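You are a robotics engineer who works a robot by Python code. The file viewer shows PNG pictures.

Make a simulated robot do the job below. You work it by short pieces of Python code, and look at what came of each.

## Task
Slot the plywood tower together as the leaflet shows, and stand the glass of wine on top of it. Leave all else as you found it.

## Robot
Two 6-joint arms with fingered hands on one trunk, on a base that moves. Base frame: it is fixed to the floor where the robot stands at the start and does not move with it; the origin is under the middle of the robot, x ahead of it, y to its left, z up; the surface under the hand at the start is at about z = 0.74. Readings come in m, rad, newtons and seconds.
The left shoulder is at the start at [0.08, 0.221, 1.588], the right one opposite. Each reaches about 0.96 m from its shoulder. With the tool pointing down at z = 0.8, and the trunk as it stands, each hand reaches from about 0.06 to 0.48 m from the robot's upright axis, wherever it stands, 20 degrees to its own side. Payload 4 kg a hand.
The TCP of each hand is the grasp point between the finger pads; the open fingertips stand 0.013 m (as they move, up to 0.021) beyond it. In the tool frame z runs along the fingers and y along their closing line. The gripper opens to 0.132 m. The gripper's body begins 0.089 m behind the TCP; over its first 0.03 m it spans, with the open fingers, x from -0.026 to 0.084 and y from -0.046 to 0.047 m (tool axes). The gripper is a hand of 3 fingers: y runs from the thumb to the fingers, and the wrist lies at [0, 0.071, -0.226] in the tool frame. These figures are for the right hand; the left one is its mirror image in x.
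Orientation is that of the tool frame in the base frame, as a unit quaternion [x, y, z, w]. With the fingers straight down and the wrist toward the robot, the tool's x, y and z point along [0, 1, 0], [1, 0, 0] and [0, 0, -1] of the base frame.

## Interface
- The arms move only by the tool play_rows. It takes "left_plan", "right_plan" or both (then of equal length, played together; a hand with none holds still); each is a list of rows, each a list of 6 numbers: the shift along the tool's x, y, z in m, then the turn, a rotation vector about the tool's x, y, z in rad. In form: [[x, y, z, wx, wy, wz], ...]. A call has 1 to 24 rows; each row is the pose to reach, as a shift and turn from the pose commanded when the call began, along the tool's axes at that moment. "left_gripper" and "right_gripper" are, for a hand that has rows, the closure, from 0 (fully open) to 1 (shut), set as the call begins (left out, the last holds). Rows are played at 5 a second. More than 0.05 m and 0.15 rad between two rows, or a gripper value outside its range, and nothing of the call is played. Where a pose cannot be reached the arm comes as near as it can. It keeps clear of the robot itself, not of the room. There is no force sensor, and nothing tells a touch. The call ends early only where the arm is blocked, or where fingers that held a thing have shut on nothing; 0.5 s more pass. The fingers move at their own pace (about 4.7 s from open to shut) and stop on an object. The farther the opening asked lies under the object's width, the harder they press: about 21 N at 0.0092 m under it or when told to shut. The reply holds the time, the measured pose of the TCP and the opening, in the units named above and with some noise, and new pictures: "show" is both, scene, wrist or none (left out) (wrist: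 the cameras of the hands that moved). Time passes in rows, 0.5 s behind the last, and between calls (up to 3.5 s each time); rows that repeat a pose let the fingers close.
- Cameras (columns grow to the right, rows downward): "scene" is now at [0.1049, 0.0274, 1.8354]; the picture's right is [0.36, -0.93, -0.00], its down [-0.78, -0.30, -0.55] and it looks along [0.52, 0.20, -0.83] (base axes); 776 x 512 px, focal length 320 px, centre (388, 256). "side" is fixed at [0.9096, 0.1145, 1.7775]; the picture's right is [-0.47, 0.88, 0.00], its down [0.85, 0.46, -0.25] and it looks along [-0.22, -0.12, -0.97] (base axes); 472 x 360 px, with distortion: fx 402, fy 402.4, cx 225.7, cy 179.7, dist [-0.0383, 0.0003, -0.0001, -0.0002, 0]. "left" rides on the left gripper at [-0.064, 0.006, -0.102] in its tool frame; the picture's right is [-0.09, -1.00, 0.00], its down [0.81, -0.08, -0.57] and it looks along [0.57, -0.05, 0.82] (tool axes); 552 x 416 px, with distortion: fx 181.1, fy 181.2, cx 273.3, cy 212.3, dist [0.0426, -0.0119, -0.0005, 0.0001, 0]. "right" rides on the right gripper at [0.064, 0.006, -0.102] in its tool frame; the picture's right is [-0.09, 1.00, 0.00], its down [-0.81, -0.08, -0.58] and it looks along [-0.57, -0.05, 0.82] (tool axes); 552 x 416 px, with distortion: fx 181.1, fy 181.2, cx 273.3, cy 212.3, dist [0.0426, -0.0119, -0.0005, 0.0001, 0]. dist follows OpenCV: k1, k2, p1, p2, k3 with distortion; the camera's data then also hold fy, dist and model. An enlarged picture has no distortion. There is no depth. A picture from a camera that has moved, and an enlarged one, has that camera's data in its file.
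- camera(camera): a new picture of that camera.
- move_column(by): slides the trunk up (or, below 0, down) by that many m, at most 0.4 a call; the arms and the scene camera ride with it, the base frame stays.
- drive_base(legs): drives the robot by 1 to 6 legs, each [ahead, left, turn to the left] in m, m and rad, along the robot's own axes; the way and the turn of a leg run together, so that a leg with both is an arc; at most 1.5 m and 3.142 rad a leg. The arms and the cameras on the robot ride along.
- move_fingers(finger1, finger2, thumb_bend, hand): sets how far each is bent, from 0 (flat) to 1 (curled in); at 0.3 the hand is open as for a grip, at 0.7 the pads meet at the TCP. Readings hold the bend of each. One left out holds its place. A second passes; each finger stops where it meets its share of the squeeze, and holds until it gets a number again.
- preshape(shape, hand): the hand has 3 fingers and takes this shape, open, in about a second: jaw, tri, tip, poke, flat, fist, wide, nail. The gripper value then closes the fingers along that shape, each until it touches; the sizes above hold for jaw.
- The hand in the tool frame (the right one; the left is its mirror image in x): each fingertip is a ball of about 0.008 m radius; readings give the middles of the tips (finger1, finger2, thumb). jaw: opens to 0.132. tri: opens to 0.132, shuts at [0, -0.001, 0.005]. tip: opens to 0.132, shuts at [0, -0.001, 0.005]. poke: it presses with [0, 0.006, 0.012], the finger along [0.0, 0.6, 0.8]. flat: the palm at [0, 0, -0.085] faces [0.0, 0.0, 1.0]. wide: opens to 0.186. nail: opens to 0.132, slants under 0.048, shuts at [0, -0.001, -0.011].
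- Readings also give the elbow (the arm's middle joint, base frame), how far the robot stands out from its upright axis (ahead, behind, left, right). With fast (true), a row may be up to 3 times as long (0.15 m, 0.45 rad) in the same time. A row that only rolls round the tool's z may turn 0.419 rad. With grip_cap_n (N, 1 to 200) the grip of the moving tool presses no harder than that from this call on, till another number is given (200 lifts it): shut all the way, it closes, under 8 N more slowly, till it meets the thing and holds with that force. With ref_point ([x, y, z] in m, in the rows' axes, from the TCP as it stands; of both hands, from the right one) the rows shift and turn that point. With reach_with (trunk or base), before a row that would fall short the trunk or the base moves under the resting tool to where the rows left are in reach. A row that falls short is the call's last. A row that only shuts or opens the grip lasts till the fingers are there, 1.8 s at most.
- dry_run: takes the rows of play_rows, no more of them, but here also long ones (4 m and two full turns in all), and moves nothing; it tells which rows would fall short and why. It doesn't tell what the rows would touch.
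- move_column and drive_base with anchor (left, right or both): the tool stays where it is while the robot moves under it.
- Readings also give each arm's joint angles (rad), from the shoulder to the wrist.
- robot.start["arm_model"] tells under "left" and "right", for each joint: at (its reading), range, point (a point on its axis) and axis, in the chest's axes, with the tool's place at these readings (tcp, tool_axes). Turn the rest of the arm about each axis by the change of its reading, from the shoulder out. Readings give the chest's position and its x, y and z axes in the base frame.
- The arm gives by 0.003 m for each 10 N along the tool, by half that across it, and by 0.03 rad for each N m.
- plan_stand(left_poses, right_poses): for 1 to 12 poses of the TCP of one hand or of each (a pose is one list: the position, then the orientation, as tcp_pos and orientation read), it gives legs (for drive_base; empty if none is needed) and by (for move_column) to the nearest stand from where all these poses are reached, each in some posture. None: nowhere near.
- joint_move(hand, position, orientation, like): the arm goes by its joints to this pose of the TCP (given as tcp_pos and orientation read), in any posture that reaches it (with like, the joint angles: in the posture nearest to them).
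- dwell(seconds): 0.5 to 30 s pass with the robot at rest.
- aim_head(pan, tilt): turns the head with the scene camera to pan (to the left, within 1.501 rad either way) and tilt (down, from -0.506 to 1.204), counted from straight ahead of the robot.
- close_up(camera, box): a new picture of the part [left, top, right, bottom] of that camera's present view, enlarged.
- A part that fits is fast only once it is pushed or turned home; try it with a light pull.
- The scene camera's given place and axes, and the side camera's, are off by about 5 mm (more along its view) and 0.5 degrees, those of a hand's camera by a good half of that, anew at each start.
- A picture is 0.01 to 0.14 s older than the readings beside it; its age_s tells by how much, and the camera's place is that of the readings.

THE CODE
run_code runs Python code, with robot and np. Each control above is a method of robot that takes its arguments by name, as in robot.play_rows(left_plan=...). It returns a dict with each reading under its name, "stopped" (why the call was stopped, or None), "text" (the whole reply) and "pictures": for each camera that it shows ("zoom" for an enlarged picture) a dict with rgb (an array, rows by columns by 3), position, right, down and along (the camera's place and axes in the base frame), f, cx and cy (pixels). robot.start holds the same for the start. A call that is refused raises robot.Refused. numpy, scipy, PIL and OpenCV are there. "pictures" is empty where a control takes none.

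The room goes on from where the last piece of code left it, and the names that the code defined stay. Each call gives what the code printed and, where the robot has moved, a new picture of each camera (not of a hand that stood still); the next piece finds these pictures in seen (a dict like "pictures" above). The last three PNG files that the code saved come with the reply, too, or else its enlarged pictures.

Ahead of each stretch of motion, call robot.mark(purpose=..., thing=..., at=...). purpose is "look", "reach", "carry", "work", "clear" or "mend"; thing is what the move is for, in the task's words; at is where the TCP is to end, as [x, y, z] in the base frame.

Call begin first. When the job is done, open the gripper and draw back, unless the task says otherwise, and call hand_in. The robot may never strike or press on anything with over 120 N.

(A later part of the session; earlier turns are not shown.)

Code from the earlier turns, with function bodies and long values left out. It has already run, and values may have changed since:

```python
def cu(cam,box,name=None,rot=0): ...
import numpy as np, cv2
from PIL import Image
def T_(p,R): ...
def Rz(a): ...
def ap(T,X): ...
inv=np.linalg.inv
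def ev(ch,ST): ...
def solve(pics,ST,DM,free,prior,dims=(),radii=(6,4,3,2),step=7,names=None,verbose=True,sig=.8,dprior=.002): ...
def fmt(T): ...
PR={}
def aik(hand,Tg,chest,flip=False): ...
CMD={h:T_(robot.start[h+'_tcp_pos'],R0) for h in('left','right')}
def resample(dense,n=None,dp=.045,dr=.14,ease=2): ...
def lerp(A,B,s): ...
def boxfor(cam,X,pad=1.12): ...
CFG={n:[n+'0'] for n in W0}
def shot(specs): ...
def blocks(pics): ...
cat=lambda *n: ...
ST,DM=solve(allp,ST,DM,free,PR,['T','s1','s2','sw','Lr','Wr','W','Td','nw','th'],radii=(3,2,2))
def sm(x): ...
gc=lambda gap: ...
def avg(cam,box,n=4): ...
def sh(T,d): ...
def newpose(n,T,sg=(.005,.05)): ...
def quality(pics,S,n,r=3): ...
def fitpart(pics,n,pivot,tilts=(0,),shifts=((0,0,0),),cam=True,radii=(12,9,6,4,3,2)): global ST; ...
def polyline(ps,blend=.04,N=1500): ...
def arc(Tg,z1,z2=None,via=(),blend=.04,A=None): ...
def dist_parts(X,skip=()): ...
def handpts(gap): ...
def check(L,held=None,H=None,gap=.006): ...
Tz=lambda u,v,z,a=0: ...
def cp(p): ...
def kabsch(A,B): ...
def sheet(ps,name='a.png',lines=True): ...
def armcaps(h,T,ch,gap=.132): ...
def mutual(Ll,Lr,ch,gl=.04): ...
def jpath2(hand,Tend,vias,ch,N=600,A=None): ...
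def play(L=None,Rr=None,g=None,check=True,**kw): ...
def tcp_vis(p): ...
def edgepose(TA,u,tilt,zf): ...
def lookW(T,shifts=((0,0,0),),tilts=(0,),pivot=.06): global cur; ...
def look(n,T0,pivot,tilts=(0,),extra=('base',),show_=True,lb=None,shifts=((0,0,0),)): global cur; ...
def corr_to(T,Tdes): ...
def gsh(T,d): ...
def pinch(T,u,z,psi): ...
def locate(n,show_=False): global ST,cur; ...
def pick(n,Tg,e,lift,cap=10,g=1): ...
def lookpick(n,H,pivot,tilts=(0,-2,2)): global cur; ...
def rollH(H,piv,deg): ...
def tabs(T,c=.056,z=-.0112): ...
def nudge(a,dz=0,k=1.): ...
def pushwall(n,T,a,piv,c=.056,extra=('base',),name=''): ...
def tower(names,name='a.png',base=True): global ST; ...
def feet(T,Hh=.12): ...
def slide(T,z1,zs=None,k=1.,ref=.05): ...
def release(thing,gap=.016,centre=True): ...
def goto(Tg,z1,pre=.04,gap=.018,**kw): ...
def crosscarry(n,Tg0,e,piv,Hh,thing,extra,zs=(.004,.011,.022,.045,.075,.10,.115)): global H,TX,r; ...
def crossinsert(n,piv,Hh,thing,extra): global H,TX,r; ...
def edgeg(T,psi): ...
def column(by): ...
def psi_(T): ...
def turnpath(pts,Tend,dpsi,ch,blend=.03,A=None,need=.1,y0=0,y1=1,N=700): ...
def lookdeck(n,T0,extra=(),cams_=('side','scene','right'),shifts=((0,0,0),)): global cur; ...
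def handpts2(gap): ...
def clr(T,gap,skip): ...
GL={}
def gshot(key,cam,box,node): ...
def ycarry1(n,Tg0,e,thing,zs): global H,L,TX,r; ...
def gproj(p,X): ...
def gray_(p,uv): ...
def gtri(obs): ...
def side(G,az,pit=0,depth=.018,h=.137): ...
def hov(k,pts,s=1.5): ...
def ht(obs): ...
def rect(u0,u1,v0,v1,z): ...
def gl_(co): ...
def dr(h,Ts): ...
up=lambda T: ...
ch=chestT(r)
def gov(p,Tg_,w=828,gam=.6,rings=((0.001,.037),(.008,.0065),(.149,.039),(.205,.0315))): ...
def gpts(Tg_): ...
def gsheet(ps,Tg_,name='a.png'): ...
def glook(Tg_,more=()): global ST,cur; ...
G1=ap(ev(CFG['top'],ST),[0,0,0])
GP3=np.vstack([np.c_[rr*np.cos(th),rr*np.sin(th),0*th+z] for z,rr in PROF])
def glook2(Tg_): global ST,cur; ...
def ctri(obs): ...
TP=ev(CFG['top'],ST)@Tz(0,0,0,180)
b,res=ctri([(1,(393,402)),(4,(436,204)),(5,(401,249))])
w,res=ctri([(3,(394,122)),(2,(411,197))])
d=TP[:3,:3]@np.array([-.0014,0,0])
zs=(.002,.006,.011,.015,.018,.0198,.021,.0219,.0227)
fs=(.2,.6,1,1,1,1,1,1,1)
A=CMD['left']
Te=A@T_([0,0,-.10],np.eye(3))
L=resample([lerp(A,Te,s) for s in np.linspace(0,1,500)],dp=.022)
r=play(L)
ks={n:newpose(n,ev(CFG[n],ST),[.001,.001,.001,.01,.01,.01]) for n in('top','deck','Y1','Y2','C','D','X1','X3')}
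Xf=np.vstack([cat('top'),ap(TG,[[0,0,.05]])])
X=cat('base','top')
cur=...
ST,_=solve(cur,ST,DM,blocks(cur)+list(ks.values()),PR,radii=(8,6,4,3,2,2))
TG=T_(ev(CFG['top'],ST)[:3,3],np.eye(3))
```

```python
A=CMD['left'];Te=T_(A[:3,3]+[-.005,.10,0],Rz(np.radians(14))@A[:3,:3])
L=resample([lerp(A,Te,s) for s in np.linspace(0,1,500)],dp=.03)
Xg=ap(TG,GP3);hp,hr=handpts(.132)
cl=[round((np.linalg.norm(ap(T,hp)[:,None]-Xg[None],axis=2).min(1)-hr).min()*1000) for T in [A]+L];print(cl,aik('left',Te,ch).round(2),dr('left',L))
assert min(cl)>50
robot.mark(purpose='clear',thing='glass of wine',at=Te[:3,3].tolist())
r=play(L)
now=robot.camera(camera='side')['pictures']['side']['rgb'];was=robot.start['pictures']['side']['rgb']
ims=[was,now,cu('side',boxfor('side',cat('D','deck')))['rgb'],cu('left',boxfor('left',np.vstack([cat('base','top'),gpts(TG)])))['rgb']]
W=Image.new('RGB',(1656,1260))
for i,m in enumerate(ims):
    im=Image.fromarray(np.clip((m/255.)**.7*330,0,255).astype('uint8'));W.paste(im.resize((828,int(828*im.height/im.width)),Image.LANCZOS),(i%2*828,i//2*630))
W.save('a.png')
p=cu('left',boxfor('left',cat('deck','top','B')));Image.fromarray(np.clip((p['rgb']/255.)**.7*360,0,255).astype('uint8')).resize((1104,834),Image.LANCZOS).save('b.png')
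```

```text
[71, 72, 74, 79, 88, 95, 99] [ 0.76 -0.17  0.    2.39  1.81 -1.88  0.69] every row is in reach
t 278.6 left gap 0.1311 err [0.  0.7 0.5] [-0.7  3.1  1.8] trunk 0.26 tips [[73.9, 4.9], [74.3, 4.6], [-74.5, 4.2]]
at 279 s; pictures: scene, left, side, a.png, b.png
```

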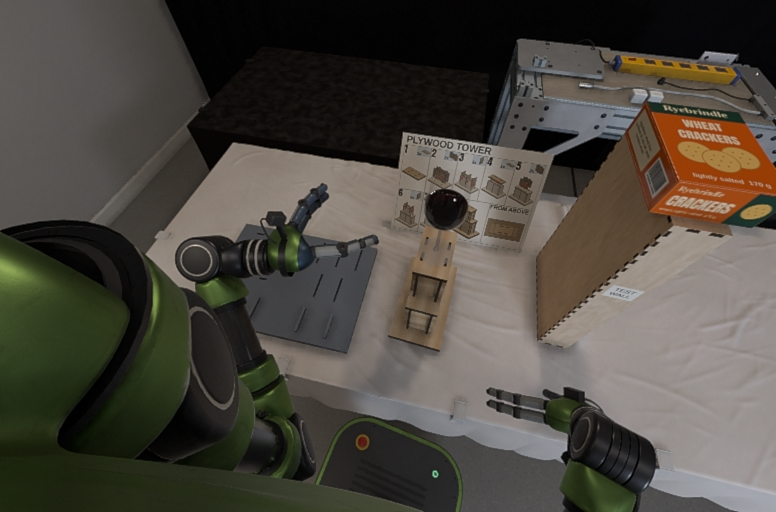

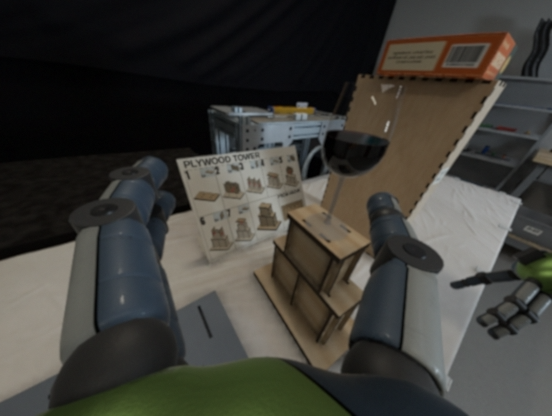

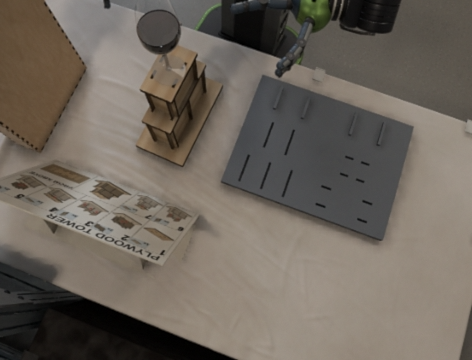

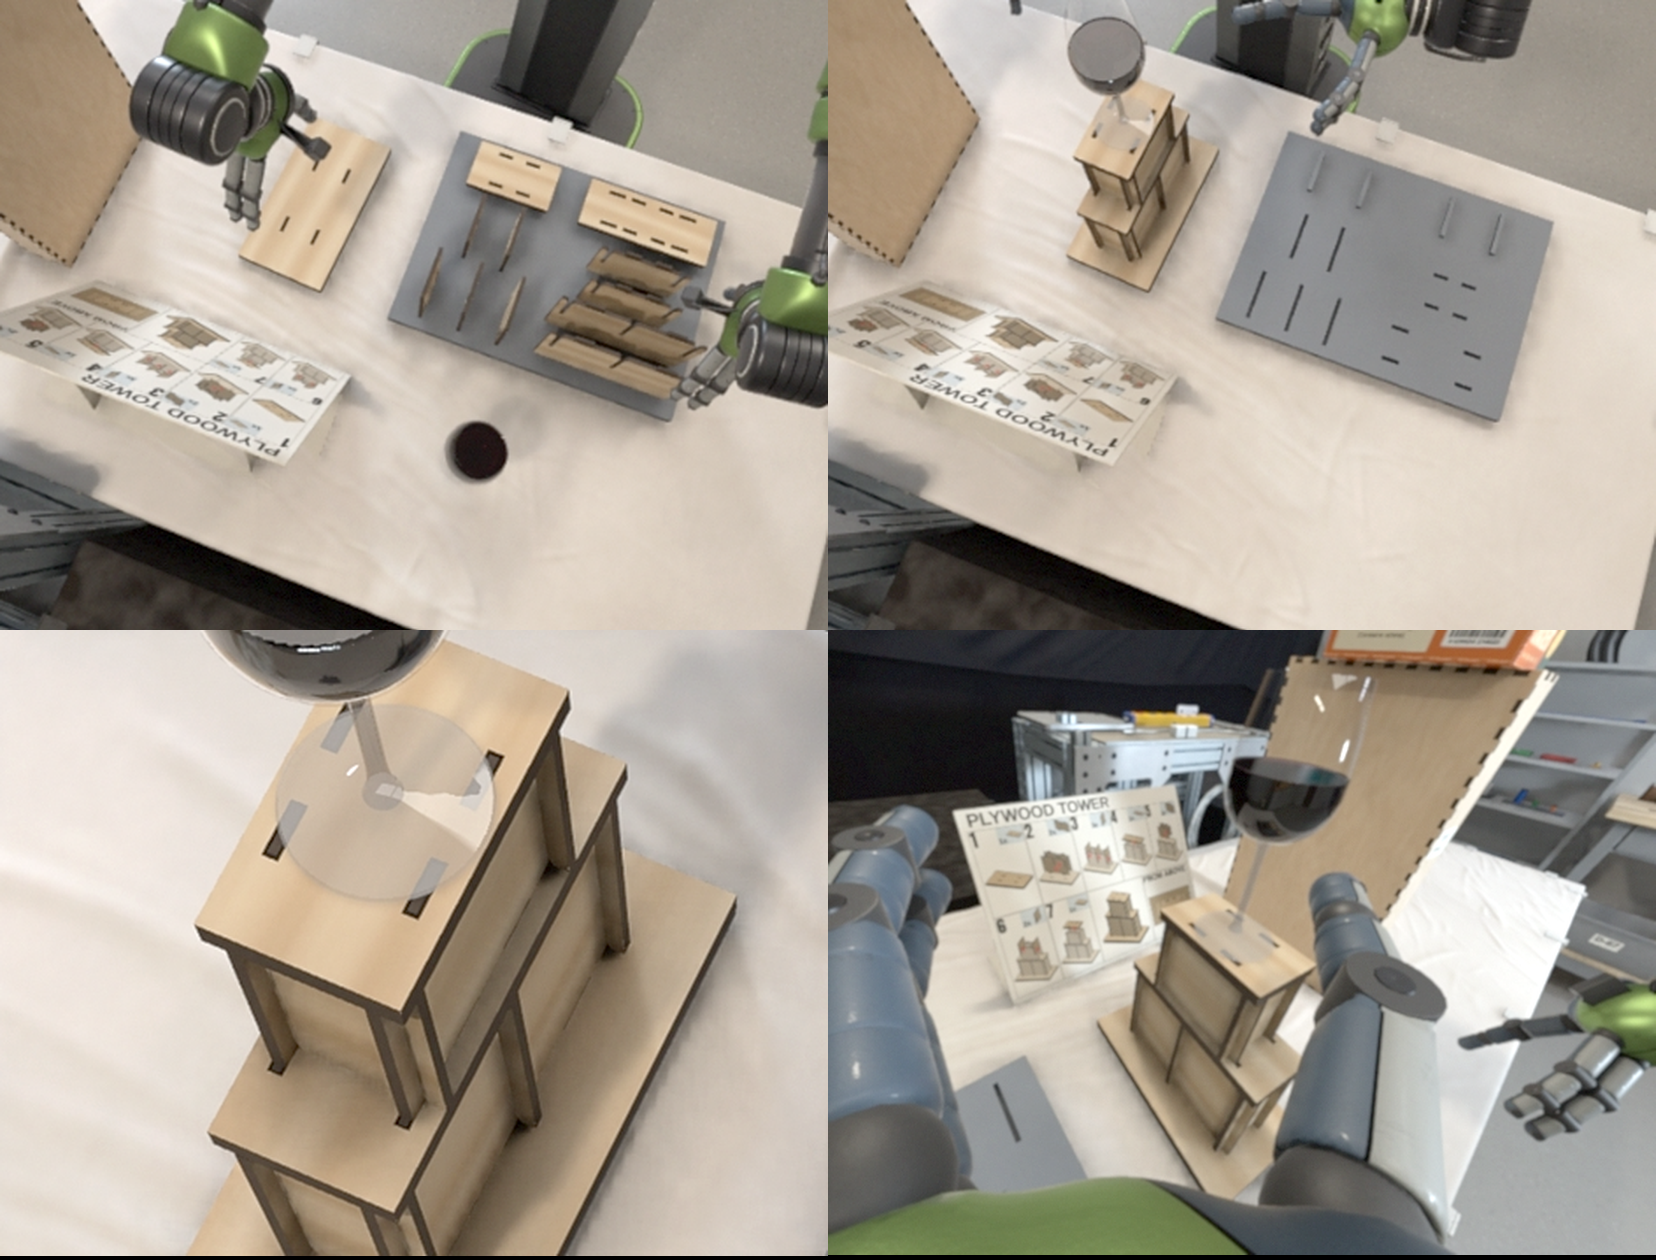

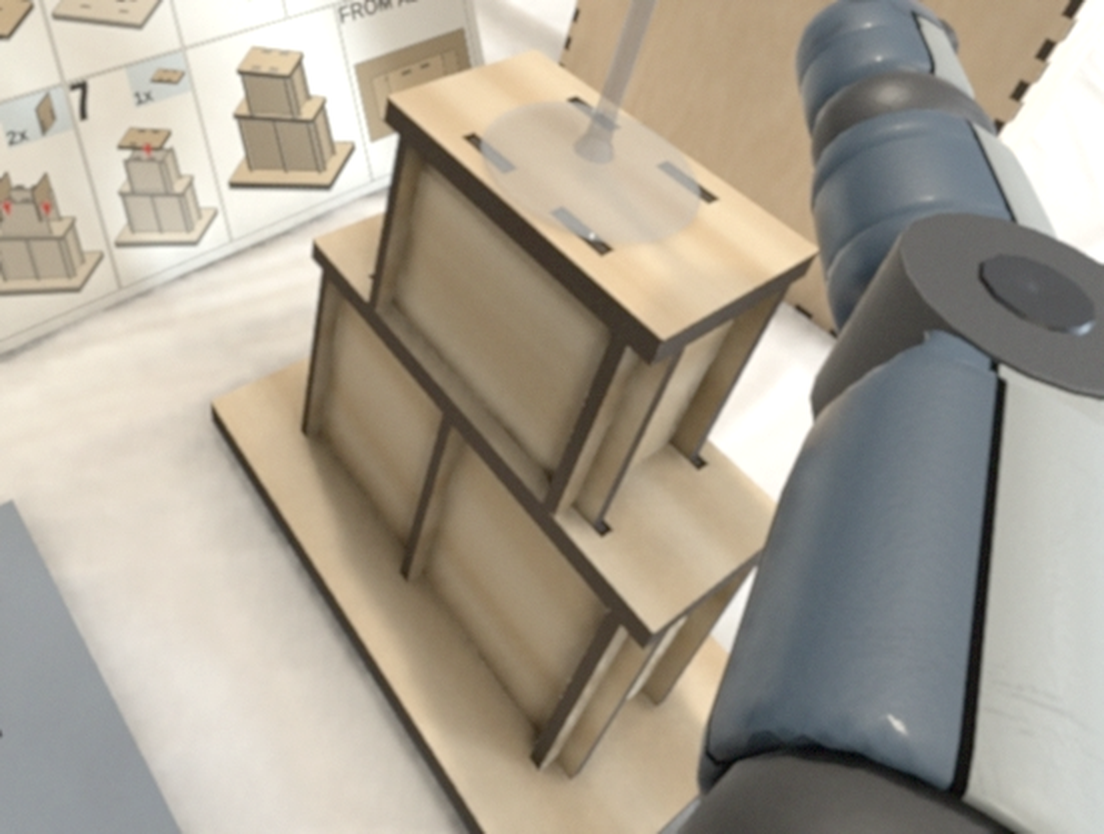

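Request:
hand_in()

```text
Handed in.
```

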